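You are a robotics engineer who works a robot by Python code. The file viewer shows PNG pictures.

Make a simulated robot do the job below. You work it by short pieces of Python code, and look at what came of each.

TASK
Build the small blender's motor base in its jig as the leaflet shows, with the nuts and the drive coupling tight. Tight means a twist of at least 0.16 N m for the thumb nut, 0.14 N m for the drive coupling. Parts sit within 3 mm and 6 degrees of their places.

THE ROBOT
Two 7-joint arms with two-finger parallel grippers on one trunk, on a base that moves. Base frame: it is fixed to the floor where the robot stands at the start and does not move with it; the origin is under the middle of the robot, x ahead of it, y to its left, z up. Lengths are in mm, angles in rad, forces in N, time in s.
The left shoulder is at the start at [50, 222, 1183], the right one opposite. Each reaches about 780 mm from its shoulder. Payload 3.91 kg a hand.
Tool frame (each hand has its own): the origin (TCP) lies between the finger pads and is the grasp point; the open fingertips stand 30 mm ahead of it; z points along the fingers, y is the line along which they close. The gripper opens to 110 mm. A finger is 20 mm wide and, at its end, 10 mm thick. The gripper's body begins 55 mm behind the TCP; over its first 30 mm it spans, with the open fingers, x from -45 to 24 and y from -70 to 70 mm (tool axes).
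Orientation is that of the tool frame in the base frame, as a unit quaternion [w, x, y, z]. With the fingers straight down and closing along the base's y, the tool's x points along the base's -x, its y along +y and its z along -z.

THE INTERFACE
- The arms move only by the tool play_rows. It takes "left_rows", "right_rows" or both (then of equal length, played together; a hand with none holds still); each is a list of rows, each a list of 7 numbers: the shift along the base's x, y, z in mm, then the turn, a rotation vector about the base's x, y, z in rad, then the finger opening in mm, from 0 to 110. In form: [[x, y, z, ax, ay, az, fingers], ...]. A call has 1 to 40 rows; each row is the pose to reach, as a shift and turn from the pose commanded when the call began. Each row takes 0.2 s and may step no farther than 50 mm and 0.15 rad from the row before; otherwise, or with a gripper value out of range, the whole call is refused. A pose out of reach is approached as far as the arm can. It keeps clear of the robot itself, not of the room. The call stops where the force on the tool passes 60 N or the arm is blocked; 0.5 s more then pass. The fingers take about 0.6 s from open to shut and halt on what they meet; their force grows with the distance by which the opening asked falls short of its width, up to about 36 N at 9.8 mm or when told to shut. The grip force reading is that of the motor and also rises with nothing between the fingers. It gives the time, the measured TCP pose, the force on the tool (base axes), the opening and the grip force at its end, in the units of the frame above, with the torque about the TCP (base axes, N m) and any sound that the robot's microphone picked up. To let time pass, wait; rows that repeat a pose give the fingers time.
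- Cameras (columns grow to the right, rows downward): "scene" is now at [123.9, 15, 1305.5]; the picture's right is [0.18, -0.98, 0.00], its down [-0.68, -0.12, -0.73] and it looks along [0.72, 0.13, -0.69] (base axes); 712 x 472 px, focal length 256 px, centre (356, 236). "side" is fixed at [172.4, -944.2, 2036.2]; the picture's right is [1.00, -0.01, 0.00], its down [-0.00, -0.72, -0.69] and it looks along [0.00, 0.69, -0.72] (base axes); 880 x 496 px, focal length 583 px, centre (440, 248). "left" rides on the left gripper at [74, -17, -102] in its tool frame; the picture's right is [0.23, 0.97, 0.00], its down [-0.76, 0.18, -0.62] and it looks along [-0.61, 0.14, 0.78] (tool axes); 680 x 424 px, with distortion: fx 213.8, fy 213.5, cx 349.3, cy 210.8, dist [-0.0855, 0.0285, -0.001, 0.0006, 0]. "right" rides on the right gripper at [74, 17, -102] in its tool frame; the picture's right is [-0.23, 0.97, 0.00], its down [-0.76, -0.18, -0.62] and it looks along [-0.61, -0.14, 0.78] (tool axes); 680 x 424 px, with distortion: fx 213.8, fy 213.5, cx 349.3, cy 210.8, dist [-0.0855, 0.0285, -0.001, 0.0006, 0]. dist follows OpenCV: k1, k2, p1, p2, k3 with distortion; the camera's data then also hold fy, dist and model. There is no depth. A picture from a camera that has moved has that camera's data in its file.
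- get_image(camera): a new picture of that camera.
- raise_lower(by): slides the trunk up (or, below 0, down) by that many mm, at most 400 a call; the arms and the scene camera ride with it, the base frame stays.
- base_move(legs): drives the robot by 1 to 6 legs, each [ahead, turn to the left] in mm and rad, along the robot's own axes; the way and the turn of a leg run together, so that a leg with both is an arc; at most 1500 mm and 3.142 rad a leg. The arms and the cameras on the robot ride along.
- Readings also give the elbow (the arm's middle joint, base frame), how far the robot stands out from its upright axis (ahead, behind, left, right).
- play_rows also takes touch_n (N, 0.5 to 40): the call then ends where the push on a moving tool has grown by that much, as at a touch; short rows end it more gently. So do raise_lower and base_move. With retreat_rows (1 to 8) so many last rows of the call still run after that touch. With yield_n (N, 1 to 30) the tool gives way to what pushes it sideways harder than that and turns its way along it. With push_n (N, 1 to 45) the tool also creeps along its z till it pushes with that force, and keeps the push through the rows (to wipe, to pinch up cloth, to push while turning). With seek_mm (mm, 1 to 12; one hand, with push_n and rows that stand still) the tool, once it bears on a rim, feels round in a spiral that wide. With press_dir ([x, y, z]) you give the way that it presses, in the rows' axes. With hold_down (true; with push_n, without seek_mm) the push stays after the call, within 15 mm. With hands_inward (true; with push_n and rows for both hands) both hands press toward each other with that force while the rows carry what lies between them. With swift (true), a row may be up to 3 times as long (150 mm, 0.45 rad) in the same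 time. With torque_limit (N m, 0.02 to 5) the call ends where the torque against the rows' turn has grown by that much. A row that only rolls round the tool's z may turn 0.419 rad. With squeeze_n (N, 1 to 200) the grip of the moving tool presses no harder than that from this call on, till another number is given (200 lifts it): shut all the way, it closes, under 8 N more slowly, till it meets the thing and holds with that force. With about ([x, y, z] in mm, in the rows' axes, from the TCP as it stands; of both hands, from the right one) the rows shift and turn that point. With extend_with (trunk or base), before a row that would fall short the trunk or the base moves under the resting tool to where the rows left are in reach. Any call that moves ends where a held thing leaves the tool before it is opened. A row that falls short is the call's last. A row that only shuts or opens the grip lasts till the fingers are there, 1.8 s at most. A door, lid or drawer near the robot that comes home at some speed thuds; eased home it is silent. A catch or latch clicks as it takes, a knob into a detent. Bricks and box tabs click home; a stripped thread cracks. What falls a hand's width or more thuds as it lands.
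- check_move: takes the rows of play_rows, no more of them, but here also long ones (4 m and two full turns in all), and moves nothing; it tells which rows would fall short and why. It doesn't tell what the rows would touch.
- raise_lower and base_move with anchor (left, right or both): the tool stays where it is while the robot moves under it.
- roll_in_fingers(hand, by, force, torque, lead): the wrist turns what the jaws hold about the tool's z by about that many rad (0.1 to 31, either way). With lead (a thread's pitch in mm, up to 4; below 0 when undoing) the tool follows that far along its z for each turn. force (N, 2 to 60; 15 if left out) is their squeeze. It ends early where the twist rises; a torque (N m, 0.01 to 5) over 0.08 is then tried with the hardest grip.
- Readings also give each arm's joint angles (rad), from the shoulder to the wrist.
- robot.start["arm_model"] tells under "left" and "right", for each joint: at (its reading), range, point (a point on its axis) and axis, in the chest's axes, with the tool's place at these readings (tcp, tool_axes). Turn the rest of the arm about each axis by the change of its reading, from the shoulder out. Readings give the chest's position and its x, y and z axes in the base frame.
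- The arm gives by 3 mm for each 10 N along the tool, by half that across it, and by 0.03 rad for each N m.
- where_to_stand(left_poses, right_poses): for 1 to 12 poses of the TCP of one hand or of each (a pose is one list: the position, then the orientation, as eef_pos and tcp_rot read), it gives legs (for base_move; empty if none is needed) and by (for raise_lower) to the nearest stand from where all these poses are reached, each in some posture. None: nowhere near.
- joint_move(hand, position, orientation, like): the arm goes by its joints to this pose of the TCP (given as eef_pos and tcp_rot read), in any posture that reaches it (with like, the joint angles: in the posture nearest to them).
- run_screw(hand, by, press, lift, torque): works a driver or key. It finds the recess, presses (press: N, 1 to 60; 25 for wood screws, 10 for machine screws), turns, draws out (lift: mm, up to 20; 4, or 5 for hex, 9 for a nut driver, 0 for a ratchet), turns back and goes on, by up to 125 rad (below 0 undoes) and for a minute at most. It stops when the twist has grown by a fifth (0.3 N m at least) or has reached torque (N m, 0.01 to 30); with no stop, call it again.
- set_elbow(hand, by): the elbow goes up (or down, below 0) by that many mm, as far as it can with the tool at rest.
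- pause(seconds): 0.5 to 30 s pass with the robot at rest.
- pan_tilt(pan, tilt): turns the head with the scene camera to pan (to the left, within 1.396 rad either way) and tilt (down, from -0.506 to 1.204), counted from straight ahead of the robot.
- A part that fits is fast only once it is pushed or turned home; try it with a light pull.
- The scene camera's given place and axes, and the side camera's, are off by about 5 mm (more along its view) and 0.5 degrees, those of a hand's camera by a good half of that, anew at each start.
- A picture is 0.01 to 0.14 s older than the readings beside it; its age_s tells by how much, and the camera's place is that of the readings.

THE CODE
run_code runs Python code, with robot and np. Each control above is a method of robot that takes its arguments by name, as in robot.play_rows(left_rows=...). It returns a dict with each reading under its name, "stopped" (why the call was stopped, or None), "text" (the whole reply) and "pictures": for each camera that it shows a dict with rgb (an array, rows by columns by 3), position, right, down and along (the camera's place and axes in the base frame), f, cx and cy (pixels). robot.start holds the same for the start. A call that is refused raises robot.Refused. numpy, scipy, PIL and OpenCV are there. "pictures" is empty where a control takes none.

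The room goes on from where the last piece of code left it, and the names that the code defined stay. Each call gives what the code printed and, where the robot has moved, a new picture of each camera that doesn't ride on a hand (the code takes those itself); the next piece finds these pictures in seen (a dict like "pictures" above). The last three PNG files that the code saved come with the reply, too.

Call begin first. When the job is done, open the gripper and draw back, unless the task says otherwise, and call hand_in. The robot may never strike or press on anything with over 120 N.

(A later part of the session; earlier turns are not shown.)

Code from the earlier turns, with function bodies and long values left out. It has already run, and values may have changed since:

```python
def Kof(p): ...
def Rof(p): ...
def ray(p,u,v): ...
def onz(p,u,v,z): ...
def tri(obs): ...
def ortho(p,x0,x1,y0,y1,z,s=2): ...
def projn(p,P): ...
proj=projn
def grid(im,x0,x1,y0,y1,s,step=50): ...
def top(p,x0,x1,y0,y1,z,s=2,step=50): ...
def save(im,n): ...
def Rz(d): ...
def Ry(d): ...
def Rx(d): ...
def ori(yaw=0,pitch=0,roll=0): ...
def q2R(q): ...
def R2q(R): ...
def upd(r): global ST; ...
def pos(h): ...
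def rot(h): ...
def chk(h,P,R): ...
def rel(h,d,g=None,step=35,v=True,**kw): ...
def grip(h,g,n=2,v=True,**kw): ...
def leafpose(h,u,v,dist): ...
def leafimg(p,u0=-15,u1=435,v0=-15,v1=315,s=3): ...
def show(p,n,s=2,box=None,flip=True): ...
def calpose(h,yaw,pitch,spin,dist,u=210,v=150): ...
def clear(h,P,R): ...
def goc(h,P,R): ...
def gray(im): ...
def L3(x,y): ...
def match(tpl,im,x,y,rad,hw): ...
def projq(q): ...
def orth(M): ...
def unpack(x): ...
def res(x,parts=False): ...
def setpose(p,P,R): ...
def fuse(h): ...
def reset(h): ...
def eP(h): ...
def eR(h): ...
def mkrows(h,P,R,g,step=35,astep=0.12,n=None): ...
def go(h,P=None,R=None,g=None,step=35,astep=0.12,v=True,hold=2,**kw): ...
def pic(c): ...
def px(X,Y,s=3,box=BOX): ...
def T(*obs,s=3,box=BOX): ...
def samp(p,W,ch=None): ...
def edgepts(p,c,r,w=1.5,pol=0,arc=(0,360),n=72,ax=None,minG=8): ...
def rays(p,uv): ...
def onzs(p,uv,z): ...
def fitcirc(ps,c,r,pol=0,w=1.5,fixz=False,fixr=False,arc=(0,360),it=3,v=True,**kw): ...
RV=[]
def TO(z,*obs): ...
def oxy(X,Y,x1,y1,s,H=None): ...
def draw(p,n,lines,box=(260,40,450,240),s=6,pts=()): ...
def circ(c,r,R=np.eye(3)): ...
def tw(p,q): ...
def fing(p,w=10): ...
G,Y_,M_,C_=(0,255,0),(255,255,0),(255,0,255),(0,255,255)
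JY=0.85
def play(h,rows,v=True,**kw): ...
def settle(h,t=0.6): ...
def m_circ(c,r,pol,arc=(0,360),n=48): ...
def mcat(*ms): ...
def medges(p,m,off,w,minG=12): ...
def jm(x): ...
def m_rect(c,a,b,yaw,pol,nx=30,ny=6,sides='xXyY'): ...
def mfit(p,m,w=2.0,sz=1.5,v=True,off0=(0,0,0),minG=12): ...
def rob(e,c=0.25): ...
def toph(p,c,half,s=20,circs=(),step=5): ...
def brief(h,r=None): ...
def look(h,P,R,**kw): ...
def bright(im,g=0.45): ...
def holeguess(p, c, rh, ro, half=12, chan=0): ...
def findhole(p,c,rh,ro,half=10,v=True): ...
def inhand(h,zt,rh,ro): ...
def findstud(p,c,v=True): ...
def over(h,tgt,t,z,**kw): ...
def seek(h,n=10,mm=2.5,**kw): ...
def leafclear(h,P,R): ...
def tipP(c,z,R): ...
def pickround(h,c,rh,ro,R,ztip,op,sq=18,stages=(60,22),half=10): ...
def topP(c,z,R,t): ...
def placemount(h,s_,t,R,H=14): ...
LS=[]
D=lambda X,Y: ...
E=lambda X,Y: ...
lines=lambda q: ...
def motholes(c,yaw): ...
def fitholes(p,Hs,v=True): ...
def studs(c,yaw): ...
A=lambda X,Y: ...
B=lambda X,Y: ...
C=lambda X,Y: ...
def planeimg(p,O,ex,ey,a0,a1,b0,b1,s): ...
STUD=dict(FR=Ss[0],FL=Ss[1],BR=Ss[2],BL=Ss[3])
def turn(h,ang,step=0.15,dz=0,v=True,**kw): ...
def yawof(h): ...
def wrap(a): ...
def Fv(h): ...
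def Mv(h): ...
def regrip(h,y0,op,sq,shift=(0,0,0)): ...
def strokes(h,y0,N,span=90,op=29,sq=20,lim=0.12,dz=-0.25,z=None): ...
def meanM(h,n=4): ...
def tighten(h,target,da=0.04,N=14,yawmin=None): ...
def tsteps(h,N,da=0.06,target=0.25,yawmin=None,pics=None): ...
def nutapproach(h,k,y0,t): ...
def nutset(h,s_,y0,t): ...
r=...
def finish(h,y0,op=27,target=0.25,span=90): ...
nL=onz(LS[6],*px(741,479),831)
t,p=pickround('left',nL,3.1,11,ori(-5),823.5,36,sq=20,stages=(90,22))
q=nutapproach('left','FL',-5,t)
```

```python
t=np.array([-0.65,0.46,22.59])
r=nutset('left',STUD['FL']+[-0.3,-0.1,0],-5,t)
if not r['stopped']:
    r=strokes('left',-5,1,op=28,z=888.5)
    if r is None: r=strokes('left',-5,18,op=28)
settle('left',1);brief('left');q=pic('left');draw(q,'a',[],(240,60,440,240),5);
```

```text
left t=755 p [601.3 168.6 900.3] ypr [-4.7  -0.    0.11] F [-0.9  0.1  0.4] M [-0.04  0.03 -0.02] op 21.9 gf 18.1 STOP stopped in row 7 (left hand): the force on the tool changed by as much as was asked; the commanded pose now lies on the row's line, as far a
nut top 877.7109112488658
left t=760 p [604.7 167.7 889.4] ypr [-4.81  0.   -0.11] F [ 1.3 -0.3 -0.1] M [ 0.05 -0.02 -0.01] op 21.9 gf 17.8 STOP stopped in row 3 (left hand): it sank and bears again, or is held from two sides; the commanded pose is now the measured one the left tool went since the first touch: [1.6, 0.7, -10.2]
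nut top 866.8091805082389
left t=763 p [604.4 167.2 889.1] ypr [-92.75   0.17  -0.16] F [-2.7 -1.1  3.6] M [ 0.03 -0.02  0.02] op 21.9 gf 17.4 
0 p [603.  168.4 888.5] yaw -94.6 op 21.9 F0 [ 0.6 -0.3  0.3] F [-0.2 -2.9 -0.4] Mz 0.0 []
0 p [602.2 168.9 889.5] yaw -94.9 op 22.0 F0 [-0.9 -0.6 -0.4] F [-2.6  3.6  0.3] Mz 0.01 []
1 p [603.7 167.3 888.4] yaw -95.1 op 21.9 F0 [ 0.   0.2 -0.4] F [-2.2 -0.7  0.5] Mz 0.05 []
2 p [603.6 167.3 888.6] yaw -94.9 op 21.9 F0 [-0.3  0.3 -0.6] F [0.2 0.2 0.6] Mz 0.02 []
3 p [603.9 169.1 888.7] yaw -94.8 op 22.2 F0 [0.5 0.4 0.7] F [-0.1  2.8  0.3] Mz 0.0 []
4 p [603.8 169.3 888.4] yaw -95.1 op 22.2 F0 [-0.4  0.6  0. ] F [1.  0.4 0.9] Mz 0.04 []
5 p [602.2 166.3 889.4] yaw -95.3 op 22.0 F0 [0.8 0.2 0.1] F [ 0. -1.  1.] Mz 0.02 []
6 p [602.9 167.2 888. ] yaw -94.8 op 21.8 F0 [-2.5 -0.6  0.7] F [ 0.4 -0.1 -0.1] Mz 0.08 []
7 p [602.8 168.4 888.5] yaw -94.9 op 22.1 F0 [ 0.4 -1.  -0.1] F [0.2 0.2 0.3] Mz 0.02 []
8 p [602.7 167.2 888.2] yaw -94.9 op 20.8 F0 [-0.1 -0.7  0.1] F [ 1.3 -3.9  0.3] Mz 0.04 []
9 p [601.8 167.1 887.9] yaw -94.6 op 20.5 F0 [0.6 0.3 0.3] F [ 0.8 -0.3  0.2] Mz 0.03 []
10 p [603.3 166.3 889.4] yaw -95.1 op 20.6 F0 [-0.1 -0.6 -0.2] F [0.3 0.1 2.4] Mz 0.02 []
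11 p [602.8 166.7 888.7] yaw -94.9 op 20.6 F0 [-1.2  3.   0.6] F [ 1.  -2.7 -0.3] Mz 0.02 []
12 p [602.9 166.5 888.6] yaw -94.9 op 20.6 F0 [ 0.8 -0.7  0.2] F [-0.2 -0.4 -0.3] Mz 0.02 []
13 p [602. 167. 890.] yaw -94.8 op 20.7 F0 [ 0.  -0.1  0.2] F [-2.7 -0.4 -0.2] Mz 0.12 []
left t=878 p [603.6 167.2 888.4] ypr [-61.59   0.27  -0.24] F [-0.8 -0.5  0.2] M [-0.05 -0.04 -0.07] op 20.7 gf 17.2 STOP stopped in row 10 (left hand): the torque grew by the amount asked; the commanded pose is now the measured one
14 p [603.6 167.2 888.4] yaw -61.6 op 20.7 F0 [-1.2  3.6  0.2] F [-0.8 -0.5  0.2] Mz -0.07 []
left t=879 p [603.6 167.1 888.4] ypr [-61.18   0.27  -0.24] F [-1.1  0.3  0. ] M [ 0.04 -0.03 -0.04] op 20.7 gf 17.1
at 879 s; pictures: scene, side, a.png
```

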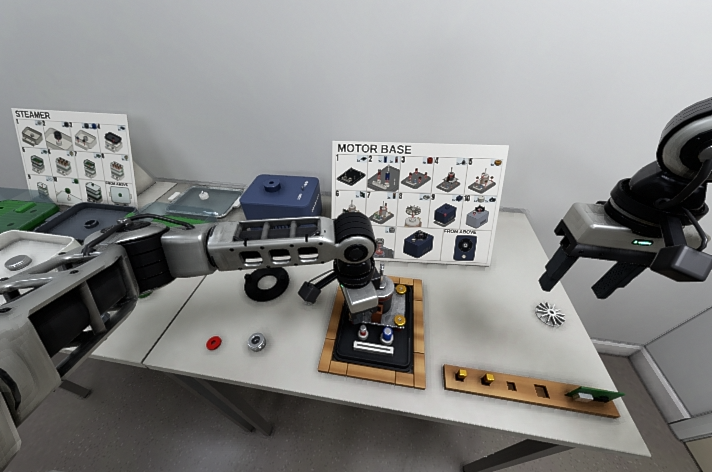

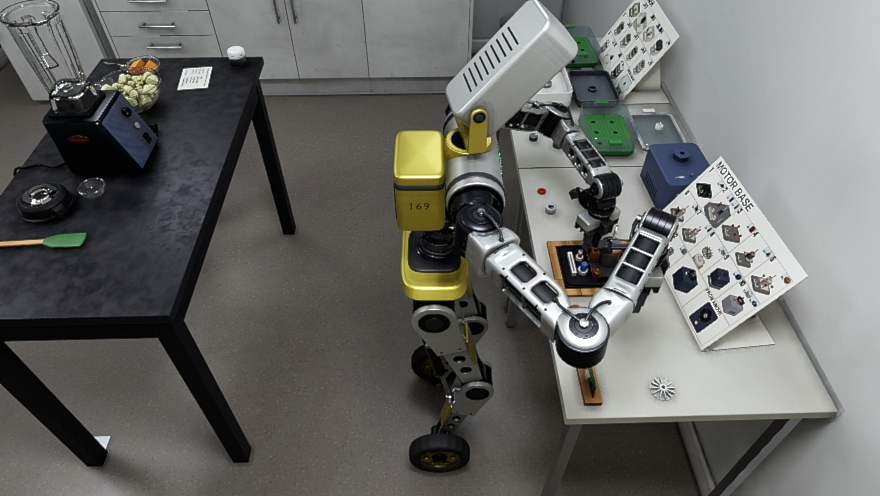

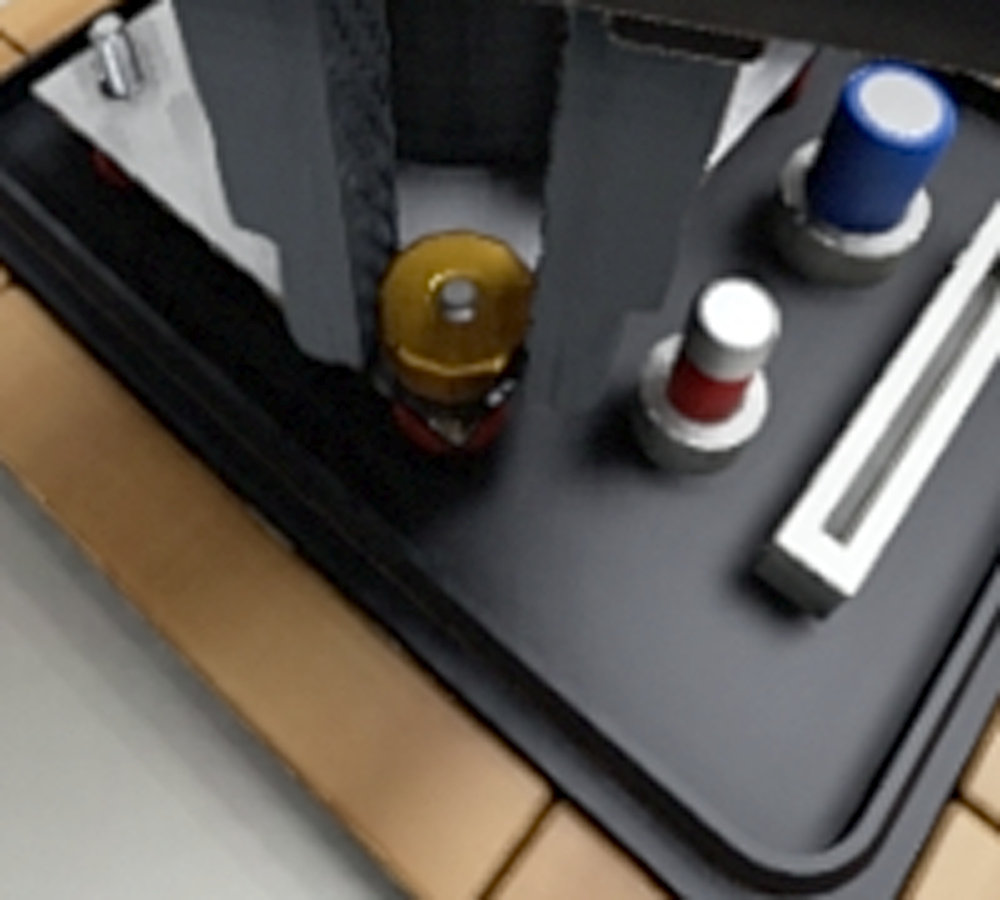

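```python
regrip('left',-5,28,200,(0,0,-1.5))
print(finish('left',-5,op=28));brief('left')
```

```text
(-9 -0.03 20.9) (-12 -0.03 20.5) (-15 0.10 20.4) (-18 0.17 20.3) (-22 0.17 20.3) (-26 0.18 20.3) (-29 0.19 20.3) (-32 0.22 20.3) (-36 0.22 20.3) (-39 0.25 20.3) (-43 0.23 20.4) (-46 0.24 20.4) (-49 0.19 20.4) (-53 0.24 20.4) (-56 0.24 20.4) (-60 0.24 20.4) (-63 0.26 20.4) (-66 0.27 20.4) 
True
left t=894 p [602.8 167.7 886.6] ypr [-66.49   0.22  -0.13] F [ 0.3 -2.7  0.7] M [ 0.   -0.01  0.27] op 20.4 gf 36.0
at 894 s; pictures: scene, side
```

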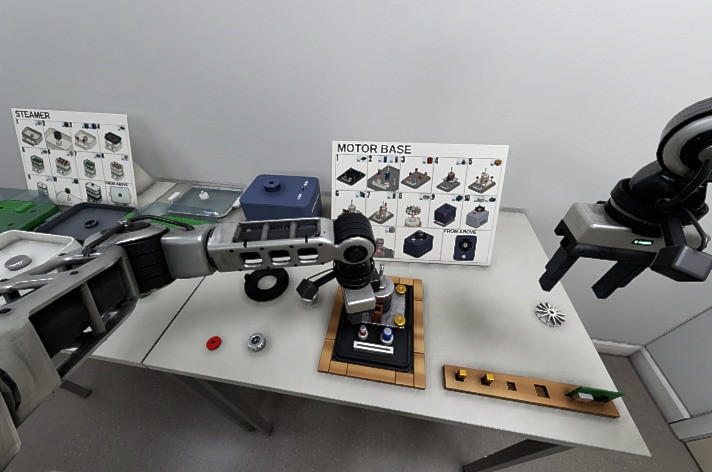

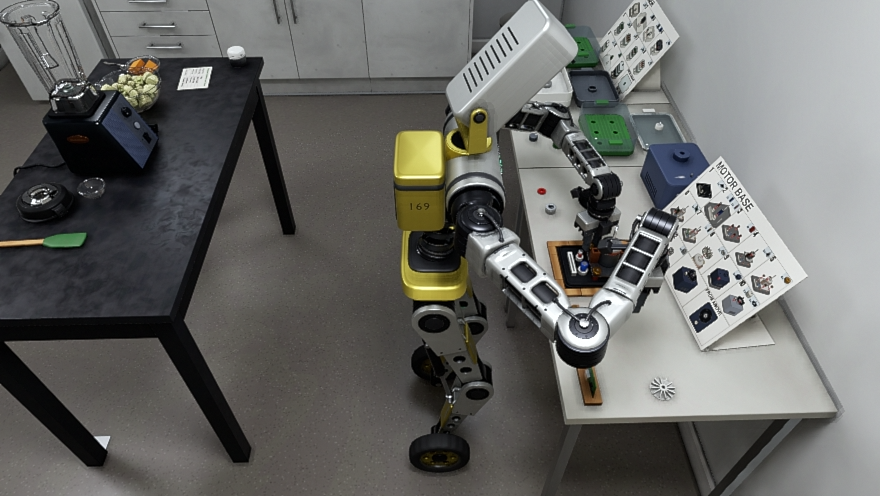

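```python
grip('left',29,2,v=False);rel('left',[0,0,85],step=12,v=False,touch_n=5)
go('left',[660,380,975],ori(-20),v=False)
t,p=pickround('left',[725.3,532.2,831],3.1,11,ori(-5),823.5,36,sq=20,stages=(100,22))
t[1]=0.4
go('left',[700,450,970],v=False);go('left',[680,260,970],ori(-85),v=False)
q=nutapproach('left','BL',-85,t)
```

```text
hole [724.51 531.64 831.     3.16] score 0.96
hole [724.16 531.47 831.     3.22] score 0.91
hole [725.46 531.09 831.     3.27] score 0.95
before grip [-1.29 -0.01  0.49]
left t=908 p [724.  531.1 854.4] ypr [-5.04 -0.01  0.11] F [-0.4 -0.2  0.1] M [ 0.    0.04 -0.01] op 22.1 gf 18.3 
in hand [-1.28  0.04 22.99] [-1.51  0.23 22.99] 0.90 op 22.2
left t=918 p [677.4 171.6 925. ] ypr [-84.89  -0.01  -0.16] F [ 0.3  0.1 -0.3] M [ 0.01 -0.03  0.03] op 22.2 gf 17.7
at 918 s; pictures: scene, side, a.png
```

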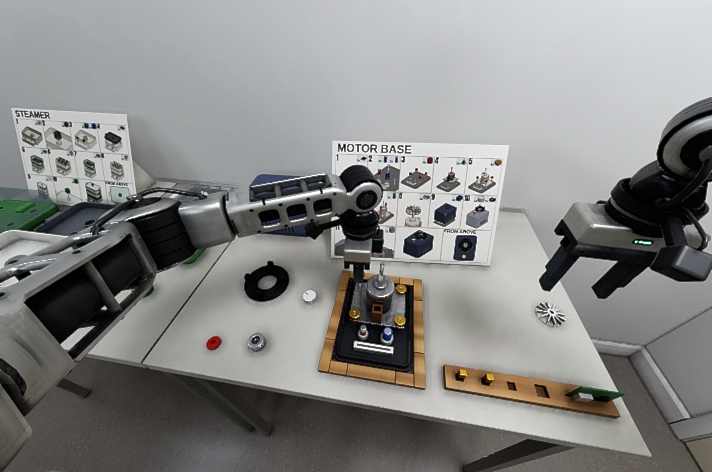

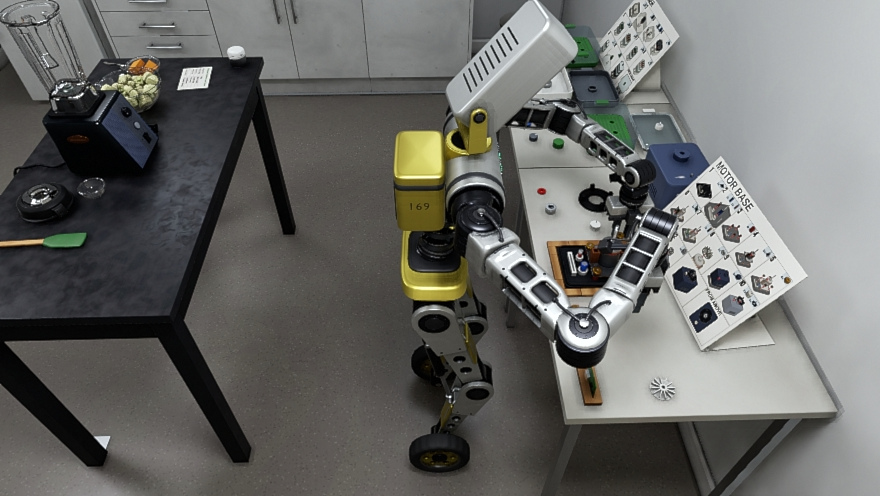

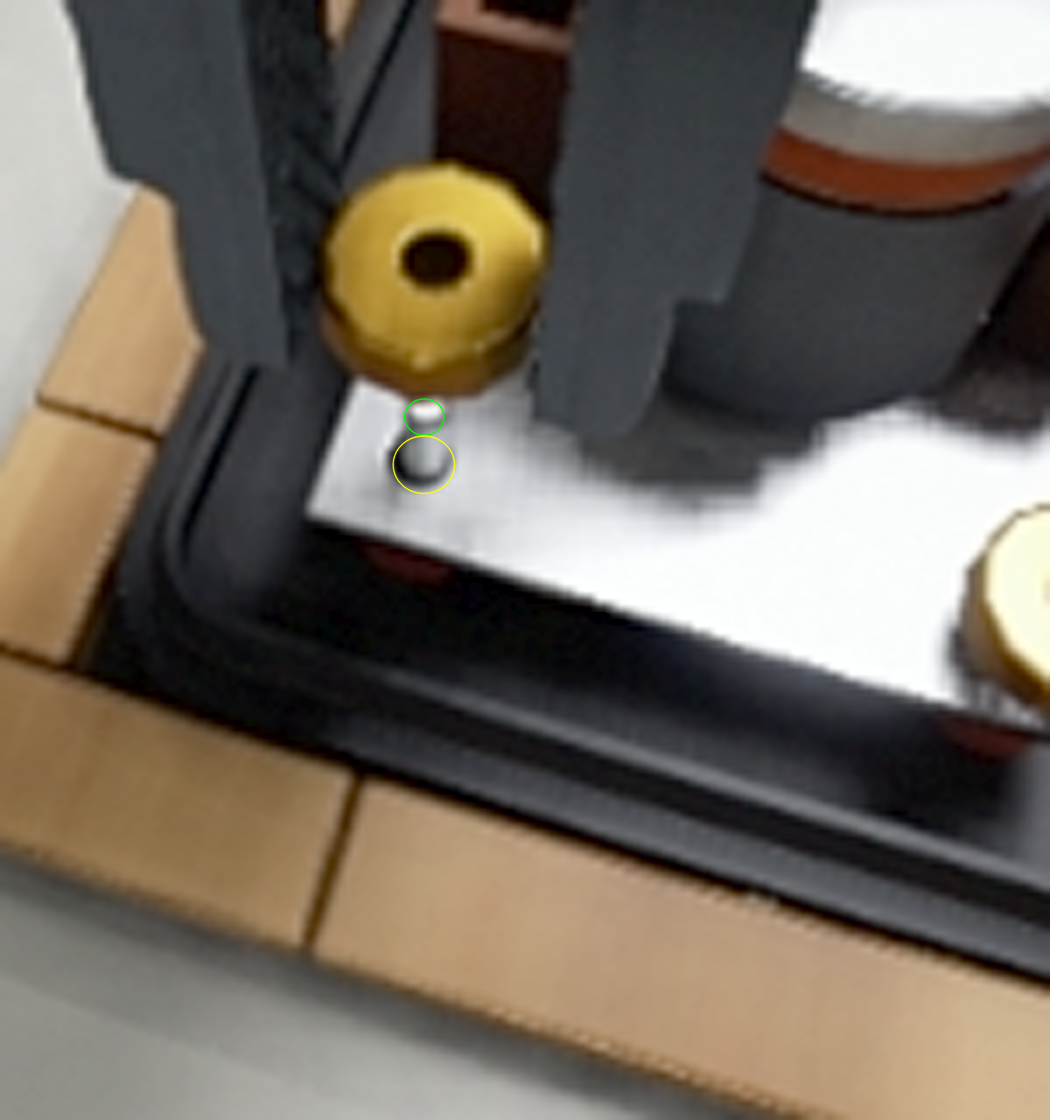

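```python
h='left';Rn=ori(-85)
go(h,topP(STUD['BL']+[0.1,-0.6,0],882,Rn,t),Rn,step=5,touch_n=4,v=False)
r=rel(h,[0,0,-20],step=1,touch_n=4,v=False);settle(h)
z=(pos(h)+rot(h)@t)[2];print('nut top',z)
if z>871.5:
    seek(h,6,2);settle(h);z=(pos(h)+rot(h)@t)[2];print('nut top',z)
assert z<871.5
grip(h,29,2,v=False);d=rot(h)@[t[0],0,0];rel(h,[d[0],d[1],-1.5],v=False);grip(h,0,2,squeeze_n=20)
r=turn(h,-np.radians(88),push_n=3,torque_limit=0.15)
if not r['stopped']:
    r=strokes('left',-85,1,op=29,z=887)
    if r is None: r=strokes('left',-85,18,op=29)
settle('left',1);brief('left');q=pic('left');draw(q,'a',[],(240,60,440,240),5);
```

```text
left t=924 p [677.9 171.1 892.1] ypr [-84.89  -0.08  -0.08] F [0.5 0.3 0.7] M [0.03 0.   0.02] op 22.2 gf 17.7 STOP stopped in row 15 (left hand): the force on the tool changed by as much as was asked; the commanded pose now lies on the row's line, as far 
nut top 869.1090915393493
left t=926 p [678.4 169.8 891.2] ypr [-84.97  -0.08  -0.08] F [ 0.  -0.5 -0.2] M [ 0.02 -0.01  0.02] op 21.8 gf 17.5 
left t=929 p [678.4 169.8 891. ] ypr [-173.46   -0.13   -0.22] F [0.  1.  2.6] M [0.01 0.   0.04] op 21.8 gf 17.5 
0 p [678.9 170.  885.4] yaw -174.7 op 21.9 F0 [ 0.6 -0.1  0.4] F [-0.5  2.7  0.1] Mz -0.01 []
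0 p [678.7 168.8 885.2] yaw -175.0 op 21.9 F0 [-1.4 -0.7  0.4] F [ 2.5  0.8 -0.7] Mz 0.02 []
1 p [678.8 168.8 885.7] yaw -175.1 op 21.8 F0 [-0.3  0.4 -0.6] F [-2.8 -0.7 -0.3] Mz 0.02 []
2 p [676.7 168.2 885. ] yaw -175.1 op 21.9 F0 [0.1 0.7 0.7] F [-2.5 -0.8  0.6] Mz 0.02 []
3 p [678.5 169.3 886.6] yaw -175.0 op 21.9 F0 [-0.7  0.5 -0.7] F [0.2 0.5 0.1] Mz 0.0 []
4 p [678.7 169.3 886.4] yaw -174.5 op 21.8 F0 [-0.2 -0.5 -0.6] F [-0.2  1.  -0.2] Mz 0.05 []
5 p [677.7 170.4 885.3] yaw -175.0 op 20.6 F0 [ 0.9  0.7 -0.6] F [-0.2  2.   0.4] Mz 0.03 []
6 p [678.  168.4 884.9] yaw -175.3 op 20.7 F0 [ 0.8 -0.4 -0.5] F [-0.4  0.6  2.4] Mz 0.01 []
7 p [678.9 169.6 886.1] yaw -174.5 op 20.7 F0 [ 0.4 -0.6  0. ] F [ 0.9 -0.4 -1.3] Mz -0.01 []
8 p [678.8 169.9 886.1] yaw -175.3 op 20.5 F0 [1.2 0.6 0.7] F [3.  1.7 2.8] Mz 0.0 []
9 p [678.7 169.9 887.5] yaw -175.0 op 20.9 F0 [0.8 0.  0.1] F [0.7 0.4 1.4] Mz 0.03 []
10 p [678.8 170.2 886.2] yaw -175.0 op 20.8 F0 [-0.1  0.8  0.3] F [ 0.4 -0.6  0.7] Mz 0.01 []
11 p [679.1 168.6 885.1] yaw -175.1 op 20.7 F0 [-1.   0.3  0.1] F [ 0.2 -0.6 -1.7] Mz 0.03 []
12 p [679.1 168.6 884.8] yaw -174.8 op 20.6 F0 [ 0.7 -0.7  0.9] F [-3.1 -0.1  0.8] Mz 0.0 []
13 p [678.8 169.5 885.8] yaw -175.0 op 20.7 F0 [ 0.1  0.7 -0.9] F [-0.5 -0.5 -0.4] Mz -0.06 []
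left t=1044 p [678.4 169.5 886.5] ypr [-129.33    0.25    0.26] F [-0.2 -1.1  0.7] M [ 0.03  0.04 -0.08] op 20.7 gf 18.2 STOP stopped in row 8 (left hand): the torque grew by the amount asked; the commanded pose is now the measured one
14 p [678.4 169.5 886.5] yaw -129.3 op 20.7 F0 [-0.5 -0.9 -0.1] F [-0.2 -1.1  0.7] Mz -0.08 []
left t=1045 p [678.4 169.5 886.5] ypr [-129.18    0.25    0.26] F [ 0.3 -0.3  0.3] M [0.04 0.01 0.  ] op 20.7 gf 17.0
at 1045 s; pictures: scene, side, a.png
```

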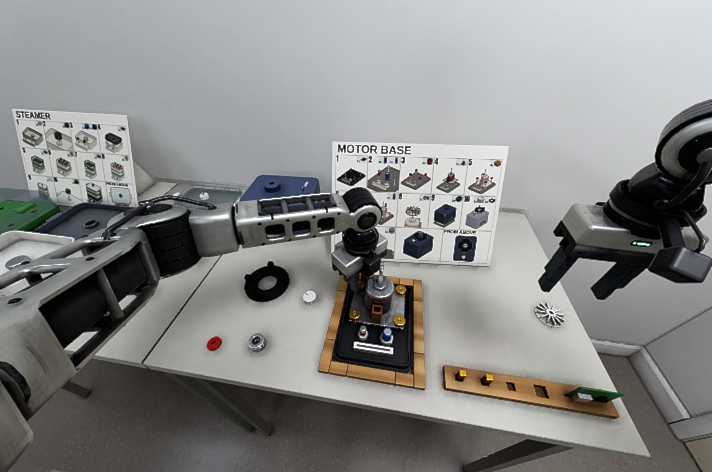

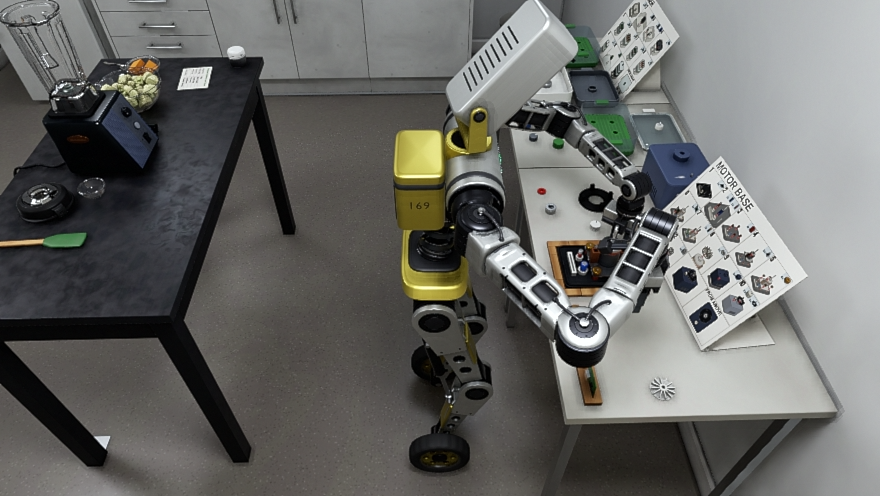

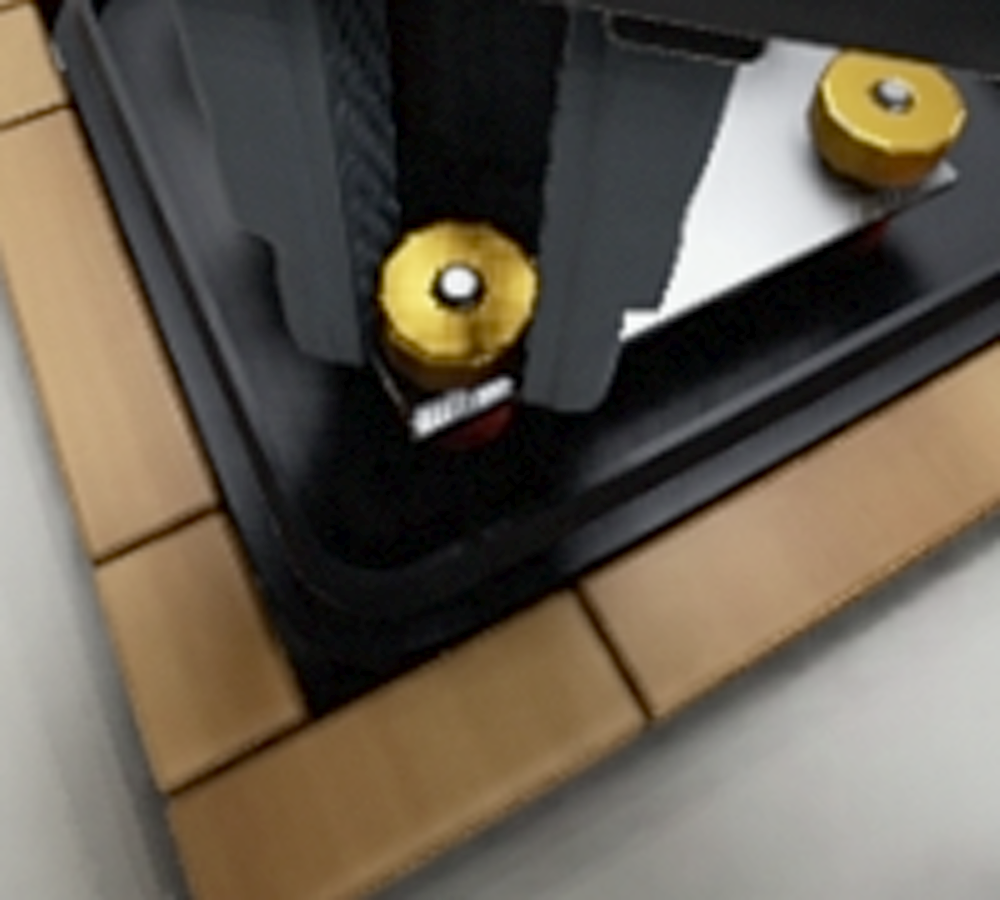

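```python
print(finish('left',-85,op=28));brief('left')
```

```text
(-132 0.13 20.3) (-136 0.12 20.3) (-139 0.17 20.3) (-142 0.15 20.3) (-146 0.17 20.4) (-149 0.17 20.4) (-153 0.15 20.4) (-156 0.14 20.4) (-159 0.19 20.4) (-163 0.19 20.3) (-167 0.20 20.4) (-170 0.17 20.4) (-173 0.23 20.4) (-177 0.20 20.4) 
(-88 0.18 20.1) (-92 0.20 20.1) (-95 0.24 20.1) (-98 0.24 20.2) (-102 0.19 20.2) (-105 0.26 20.2) (-109 0.22 20.2) (-112 0.29 20.2) 
True
left t=1064 p [679.9 167.9 886.7] ypr [-112.02    0.29    0.22] F [3.5 1.5 2.1] M [0.02 0.04 0.29] op 20.2 gf 36.8
at 1064 s; pictures: scene, side
```

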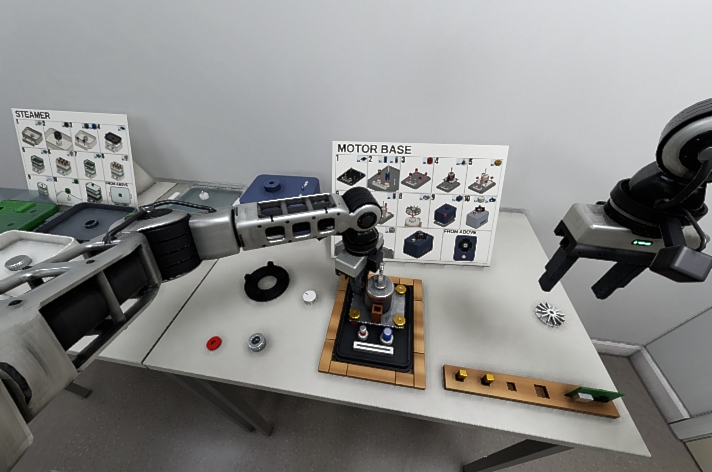

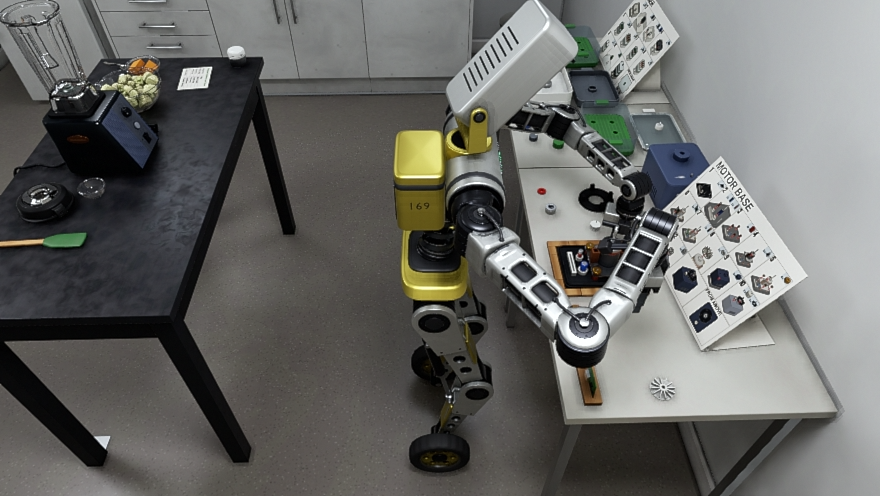

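```python
grip('left',29,2,v=False);rel('left',[0,0,85],step=12,v=False,touch_n=5)
go('left',[650,300,1000],ori(-60),v=False);go('left',[560,380,1060],ori(0),g=60,squeeze_n=200)
go('right',[680,0,1020],ori(-10),g=31,v=False)
go('right',[680.4,77.8,965],ori(-7),v=False);q=look('right',[680.4,77.8,905],ori(-7),step=8,touch_n=4)
x,m=findhole(q,[680.5,78,863.5],3.1,11,3)
xo=fitcirc([q],[680.5,78,863.5],11,fixz=True,fixr=True,w=2.5,arc=(-90,90))
draw(q,'a',[(circ(xo[:3],11),Y_)],(290,60,440,220),5);
```

```text
left t=1073 p [ 560.1  379.9 1062.4] ypr [ 0.11 -0.   -0.11] F [-0.3 -0.2 -0.1] M [-0.04  0.02  0.01] op 60.7 gf 0.1 
hole [679.35  77.3  863.5    2.59] score 0.43
circ [679.81  77.42 863.5   11.  ] n [72] mad 0.15
at 1079 s; pictures: scene, side, a.png
```

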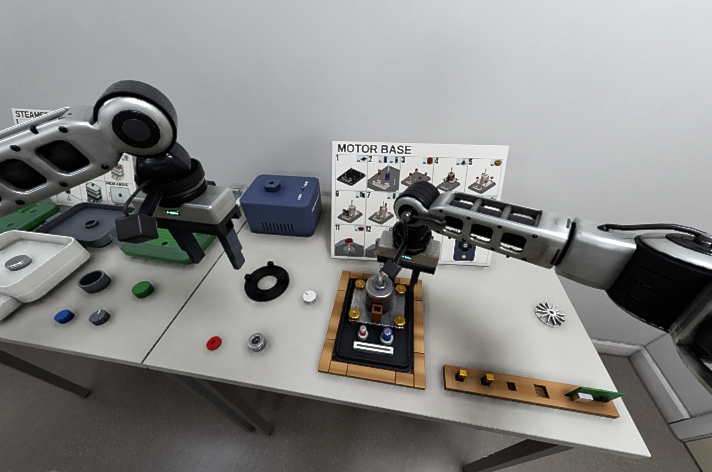

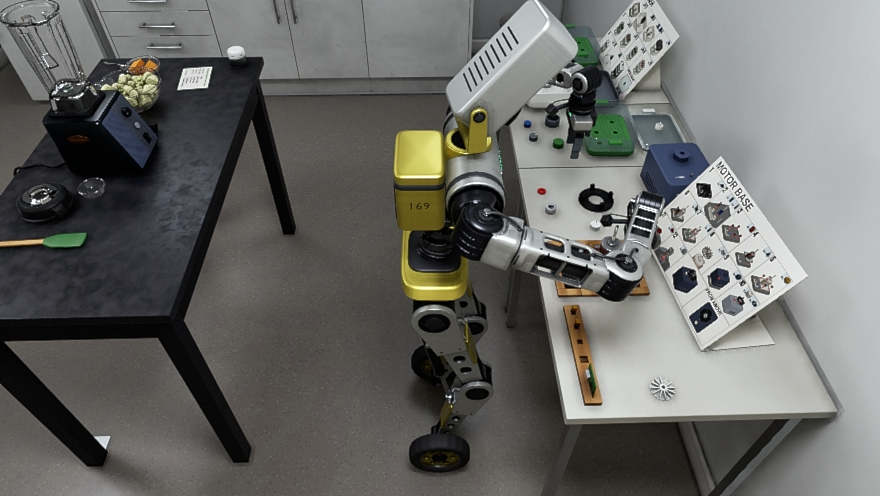

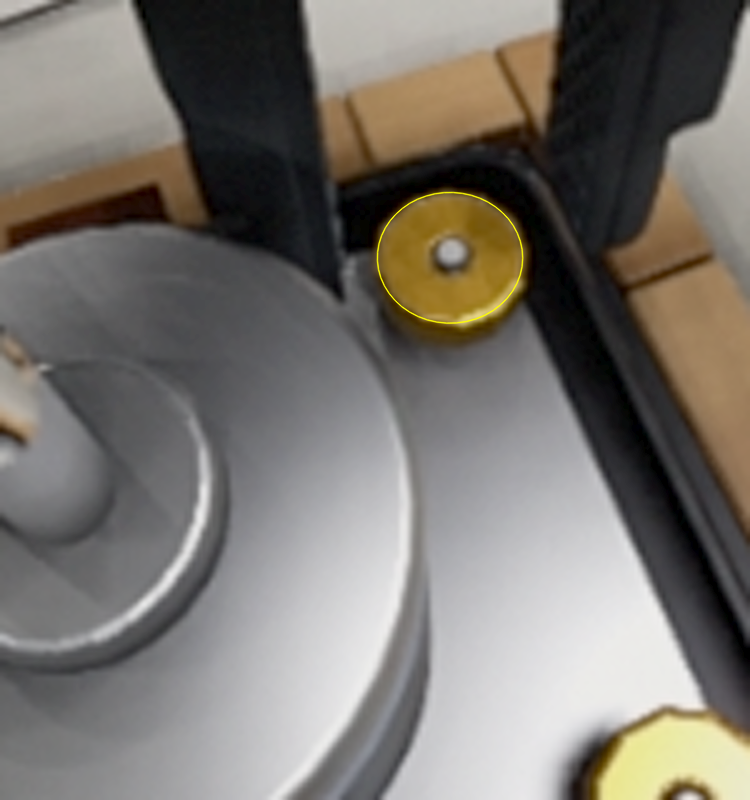

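```python
go('right',[679.9,77.0,887],step=5,touch_n=4)
grip('right',0,3,squeeze_n=200)
print(tsteps('right',10,da=0.05,target=0.23,yawmin=-90))
grip('right',30,2,v=False);rel('right',[0,0,85],step=12,v=False,touch_n=5)
go('right',[600,-100,990],ori(-60),v=False,g=40)
PV=[look('right',[528.5,-249,945],ori(-89)),look('right',[505,-249,925],ori(-89))]
save(np.hstack([draw(q,None,[],(270,40,450,240),4) for q in PV]),'a')
```

```text
right t=1080 p [678.9  79.5 887.5] ypr [-7.11 -0.22 -0.13] F [ 0.1  0.8 -0.3] M [0.02 0.05 0.02] op 31.7 gf 0.1 
right t=1082 p [679.5  77.7 887.4] ypr [-7.11 -0.21 -0.24] F [ 0.2 -3.   0.6] M [-0.08 -0.01  0.03] op 21.6 gf 35.3 
(-9 0.23 21.6) (-12 0.27 21.7) (-15 0.24 21.7) 
True
at 1093 s; pictures: scene, side, a.png
```

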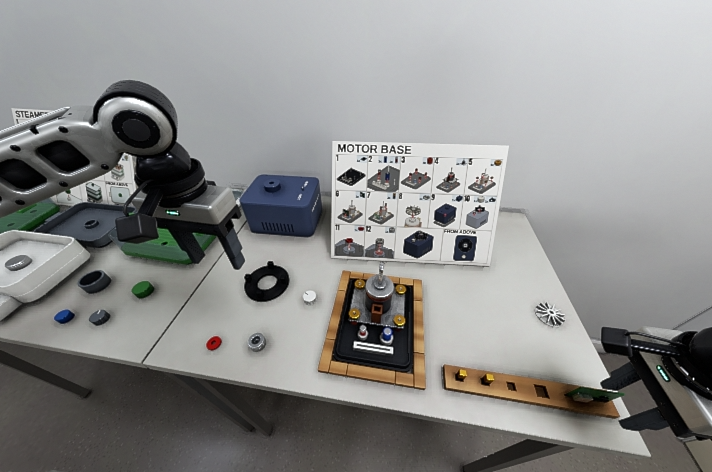

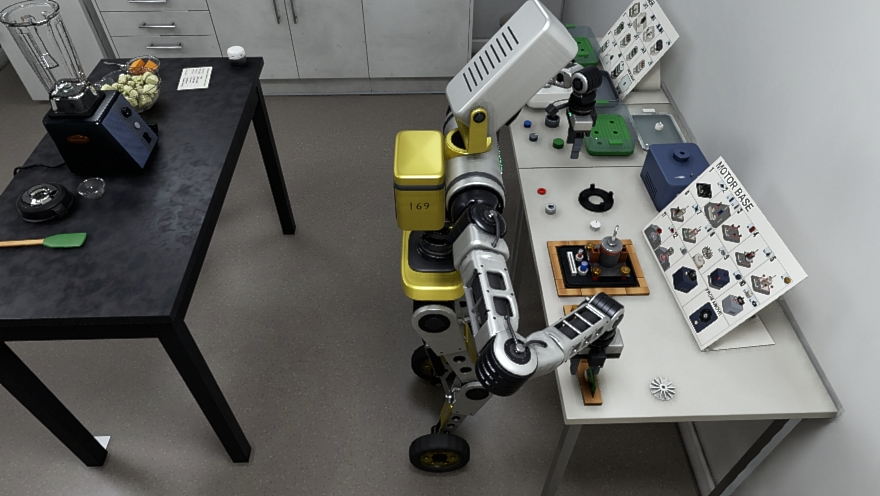

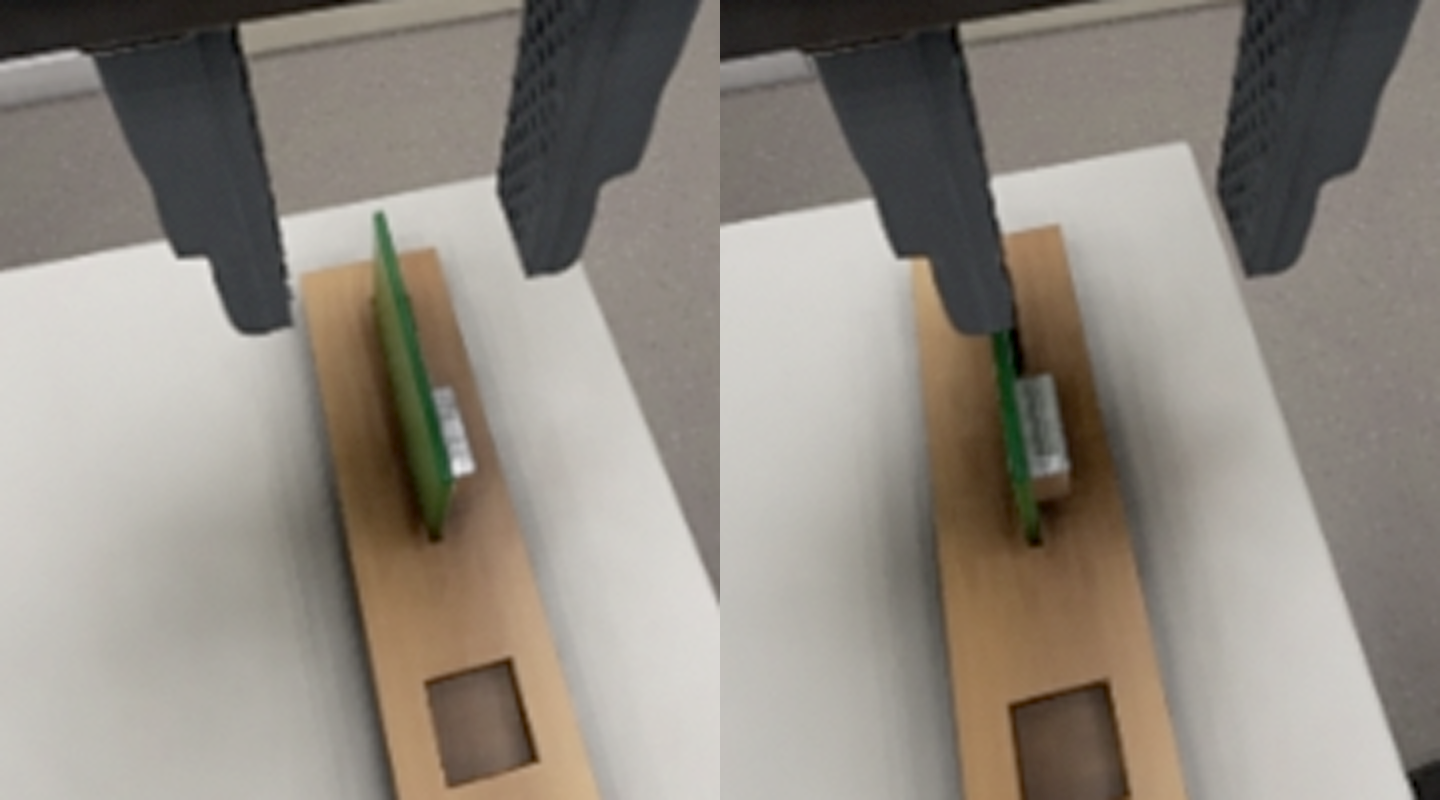

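```python
Bp=(270,40,450,240);A=lambda X,Y:(PV[0],*px(X,Y,4,Bp));B=lambda X,Y:(PV[1],*px(X-720,Y,4,Bp))
O=lambda p,X,Y:(p,*proj(p,[*oxy(X,Y,555,0,4.5,270),845.15])[0])
print('L',tri([A(449,482),B(1022,482),O(RV[2],970,596),O(RV[0],1143,65),O(RV[1],1060,320)]))
print('R',tri([A(379,212),O(RV[2],1312,593),(RV[1],*px(1089,274)),(RV[3],*px(783,108))]))
print('slot L',tri([A(435,541),B(1035,544),O(RV[0],925,136),O(RV[1],953,401)]))
save(np.hstack([top(q,515,545,-295,-205,878.5,10,5).transpose(1,0,2) for q in (PV[0],PV[1],RV[2],RV[1])]).copy(),'a')
```

```text
L (array([ 528.33, -217.1 ,  879.05]), array([0.93, 0.78, 0.48, 1.04, 0.66]))
R (array([ 529.13, -280.13,  877.98]), array([1.21, 0.47, 0.12, 1.05]))
slot L (array([ 529.62, -217.17,  832.19]), array([0.72, 0.88, 0.84, 0.69]))
at 1093 s; pictures: a.png
```

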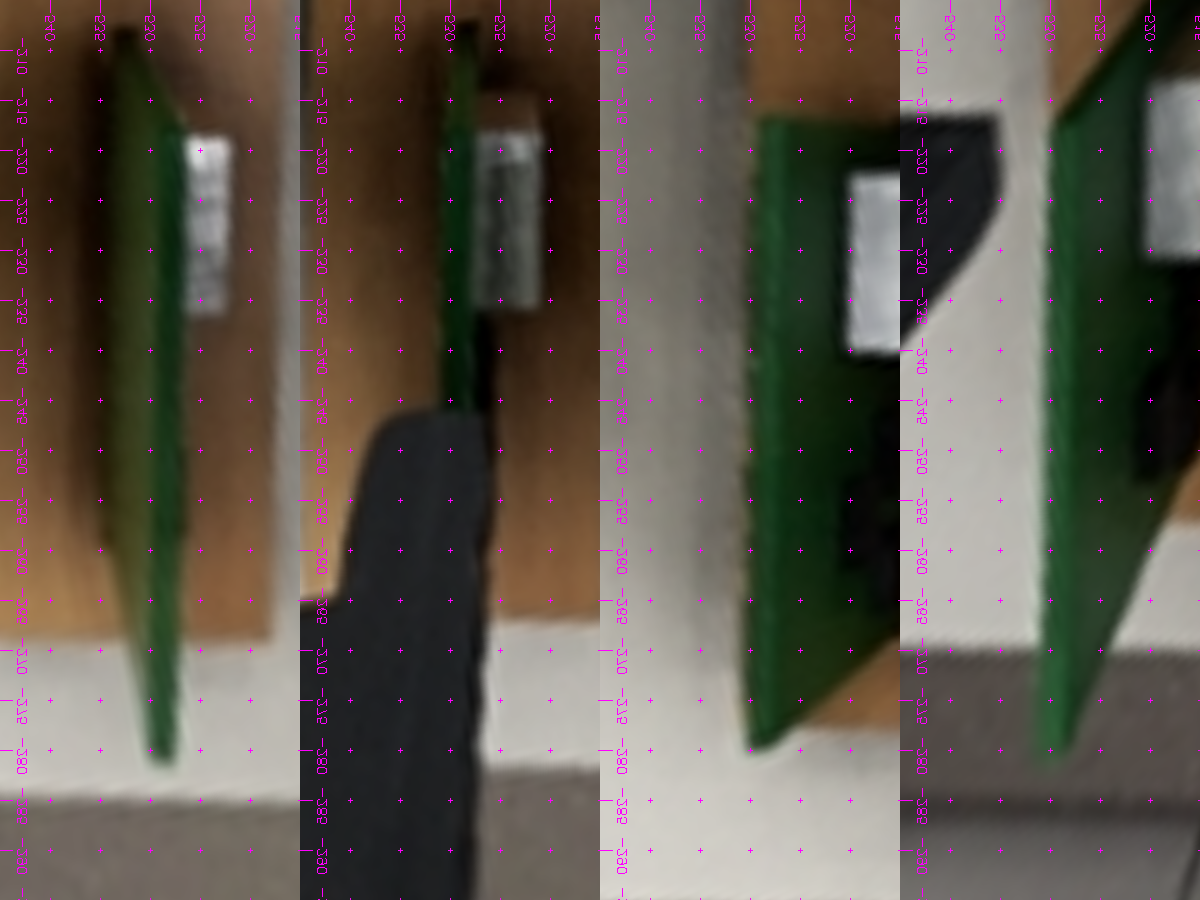

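```python
Rp=ori(JY-90)
look('right',[528.4,-248.8,925],Rp,g=18)
q=look('right',[528.4,-248.8,894],Rp,step=6,touch_n=4);print(eP('right'))
save(top(q,515,545,-295,-200,878.5,14,5),'a')
draw(q,'b',fing(q),(300,50,420,220),6);
```

```text
[ 528.06 -248.84  894.82]
at 1097 s; pictures: scene, side, a.png, b.png
```

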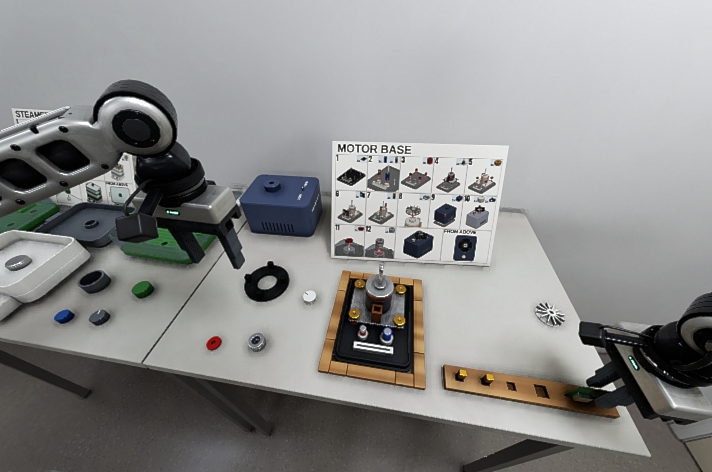

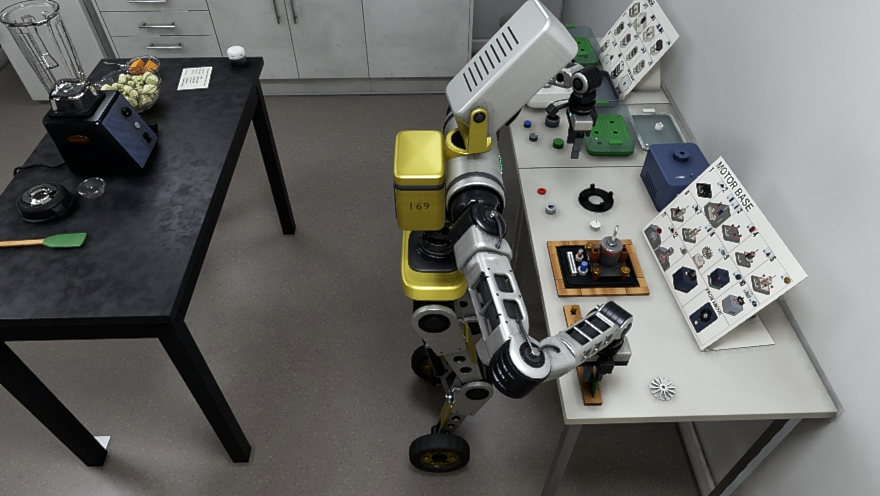

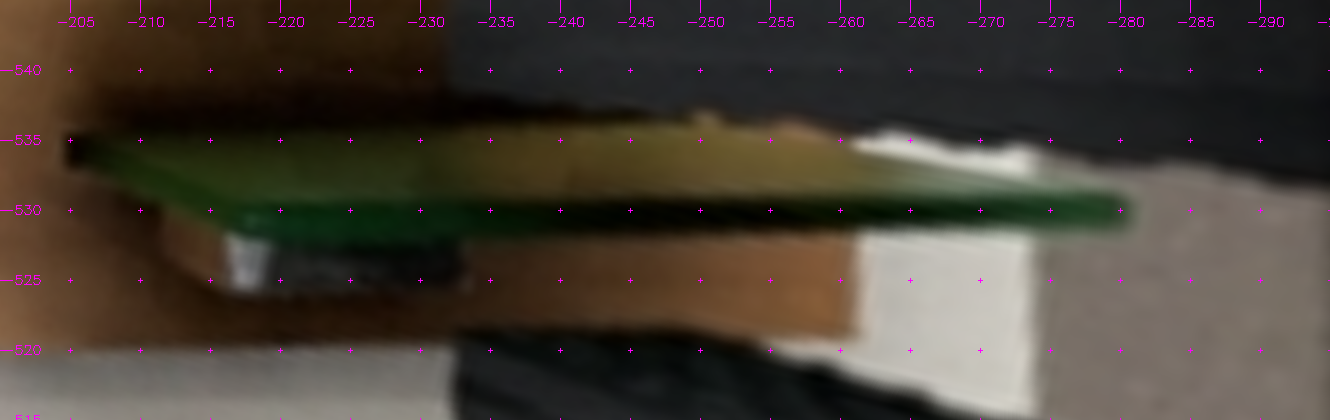

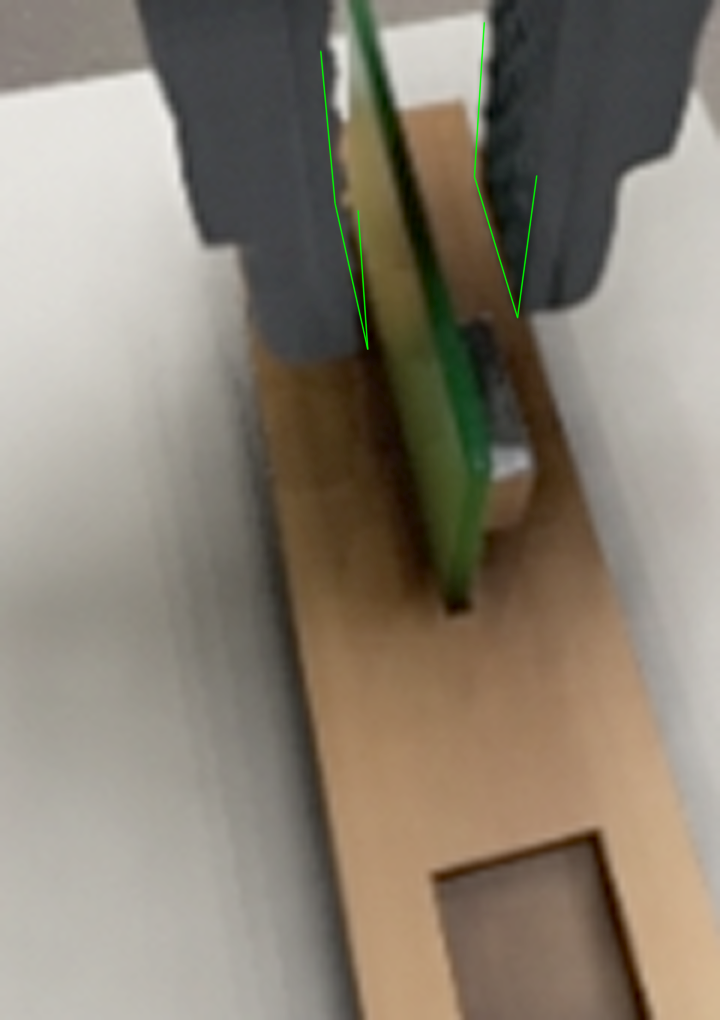

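```python
rel('right',[1.0,0.3,-1],v=False);settle('right')
grip('right',0,3,squeeze_n=30);settle('right');brief('right')
q1=pic('right')
r=rel('right',[0,0,20],step=3,touch_n=10)
rel('right',[0,0,45],step=12);settle('right');q2=pic('right')
save(np.hstack([draw(k,None,[],(300,50,420,220),6) for k in(q1,q2)]),'a')
```

```text
right t=1100 p [ 530.5 -248.4  893.3] ypr [-89.19  -0.     0.  ] F [-0.2  0.4  0.4] M [ 0.02 -0.1   0.01] op 1.9 gf 35.3 
right t=1100 p [ 530.5 -248.4  893.3] ypr [-89.19  -0.     0.  ] F [ 1.8  0.  -0.8] M [ 0.   -0.08  0.08] op 1.9 gf 35.8 
right t=1102 p [ 528.6 -249.5  914.2] ypr [-89.19  -0.    -0.16] F [ 0.2  0.2 -0.5] M [0.01 0.02 0.01] op 1.9 gf 36.3 
right t=1103 p [ 528.8 -250.   960.2] ypr [-89.19  -0.    -0.16] F [ 0.5 -0.3  0.1] M [ 0.01 -0.02  0.03] op 1.9 gf 35.9
at 1104 s; pictures: scene, side, a.png
```

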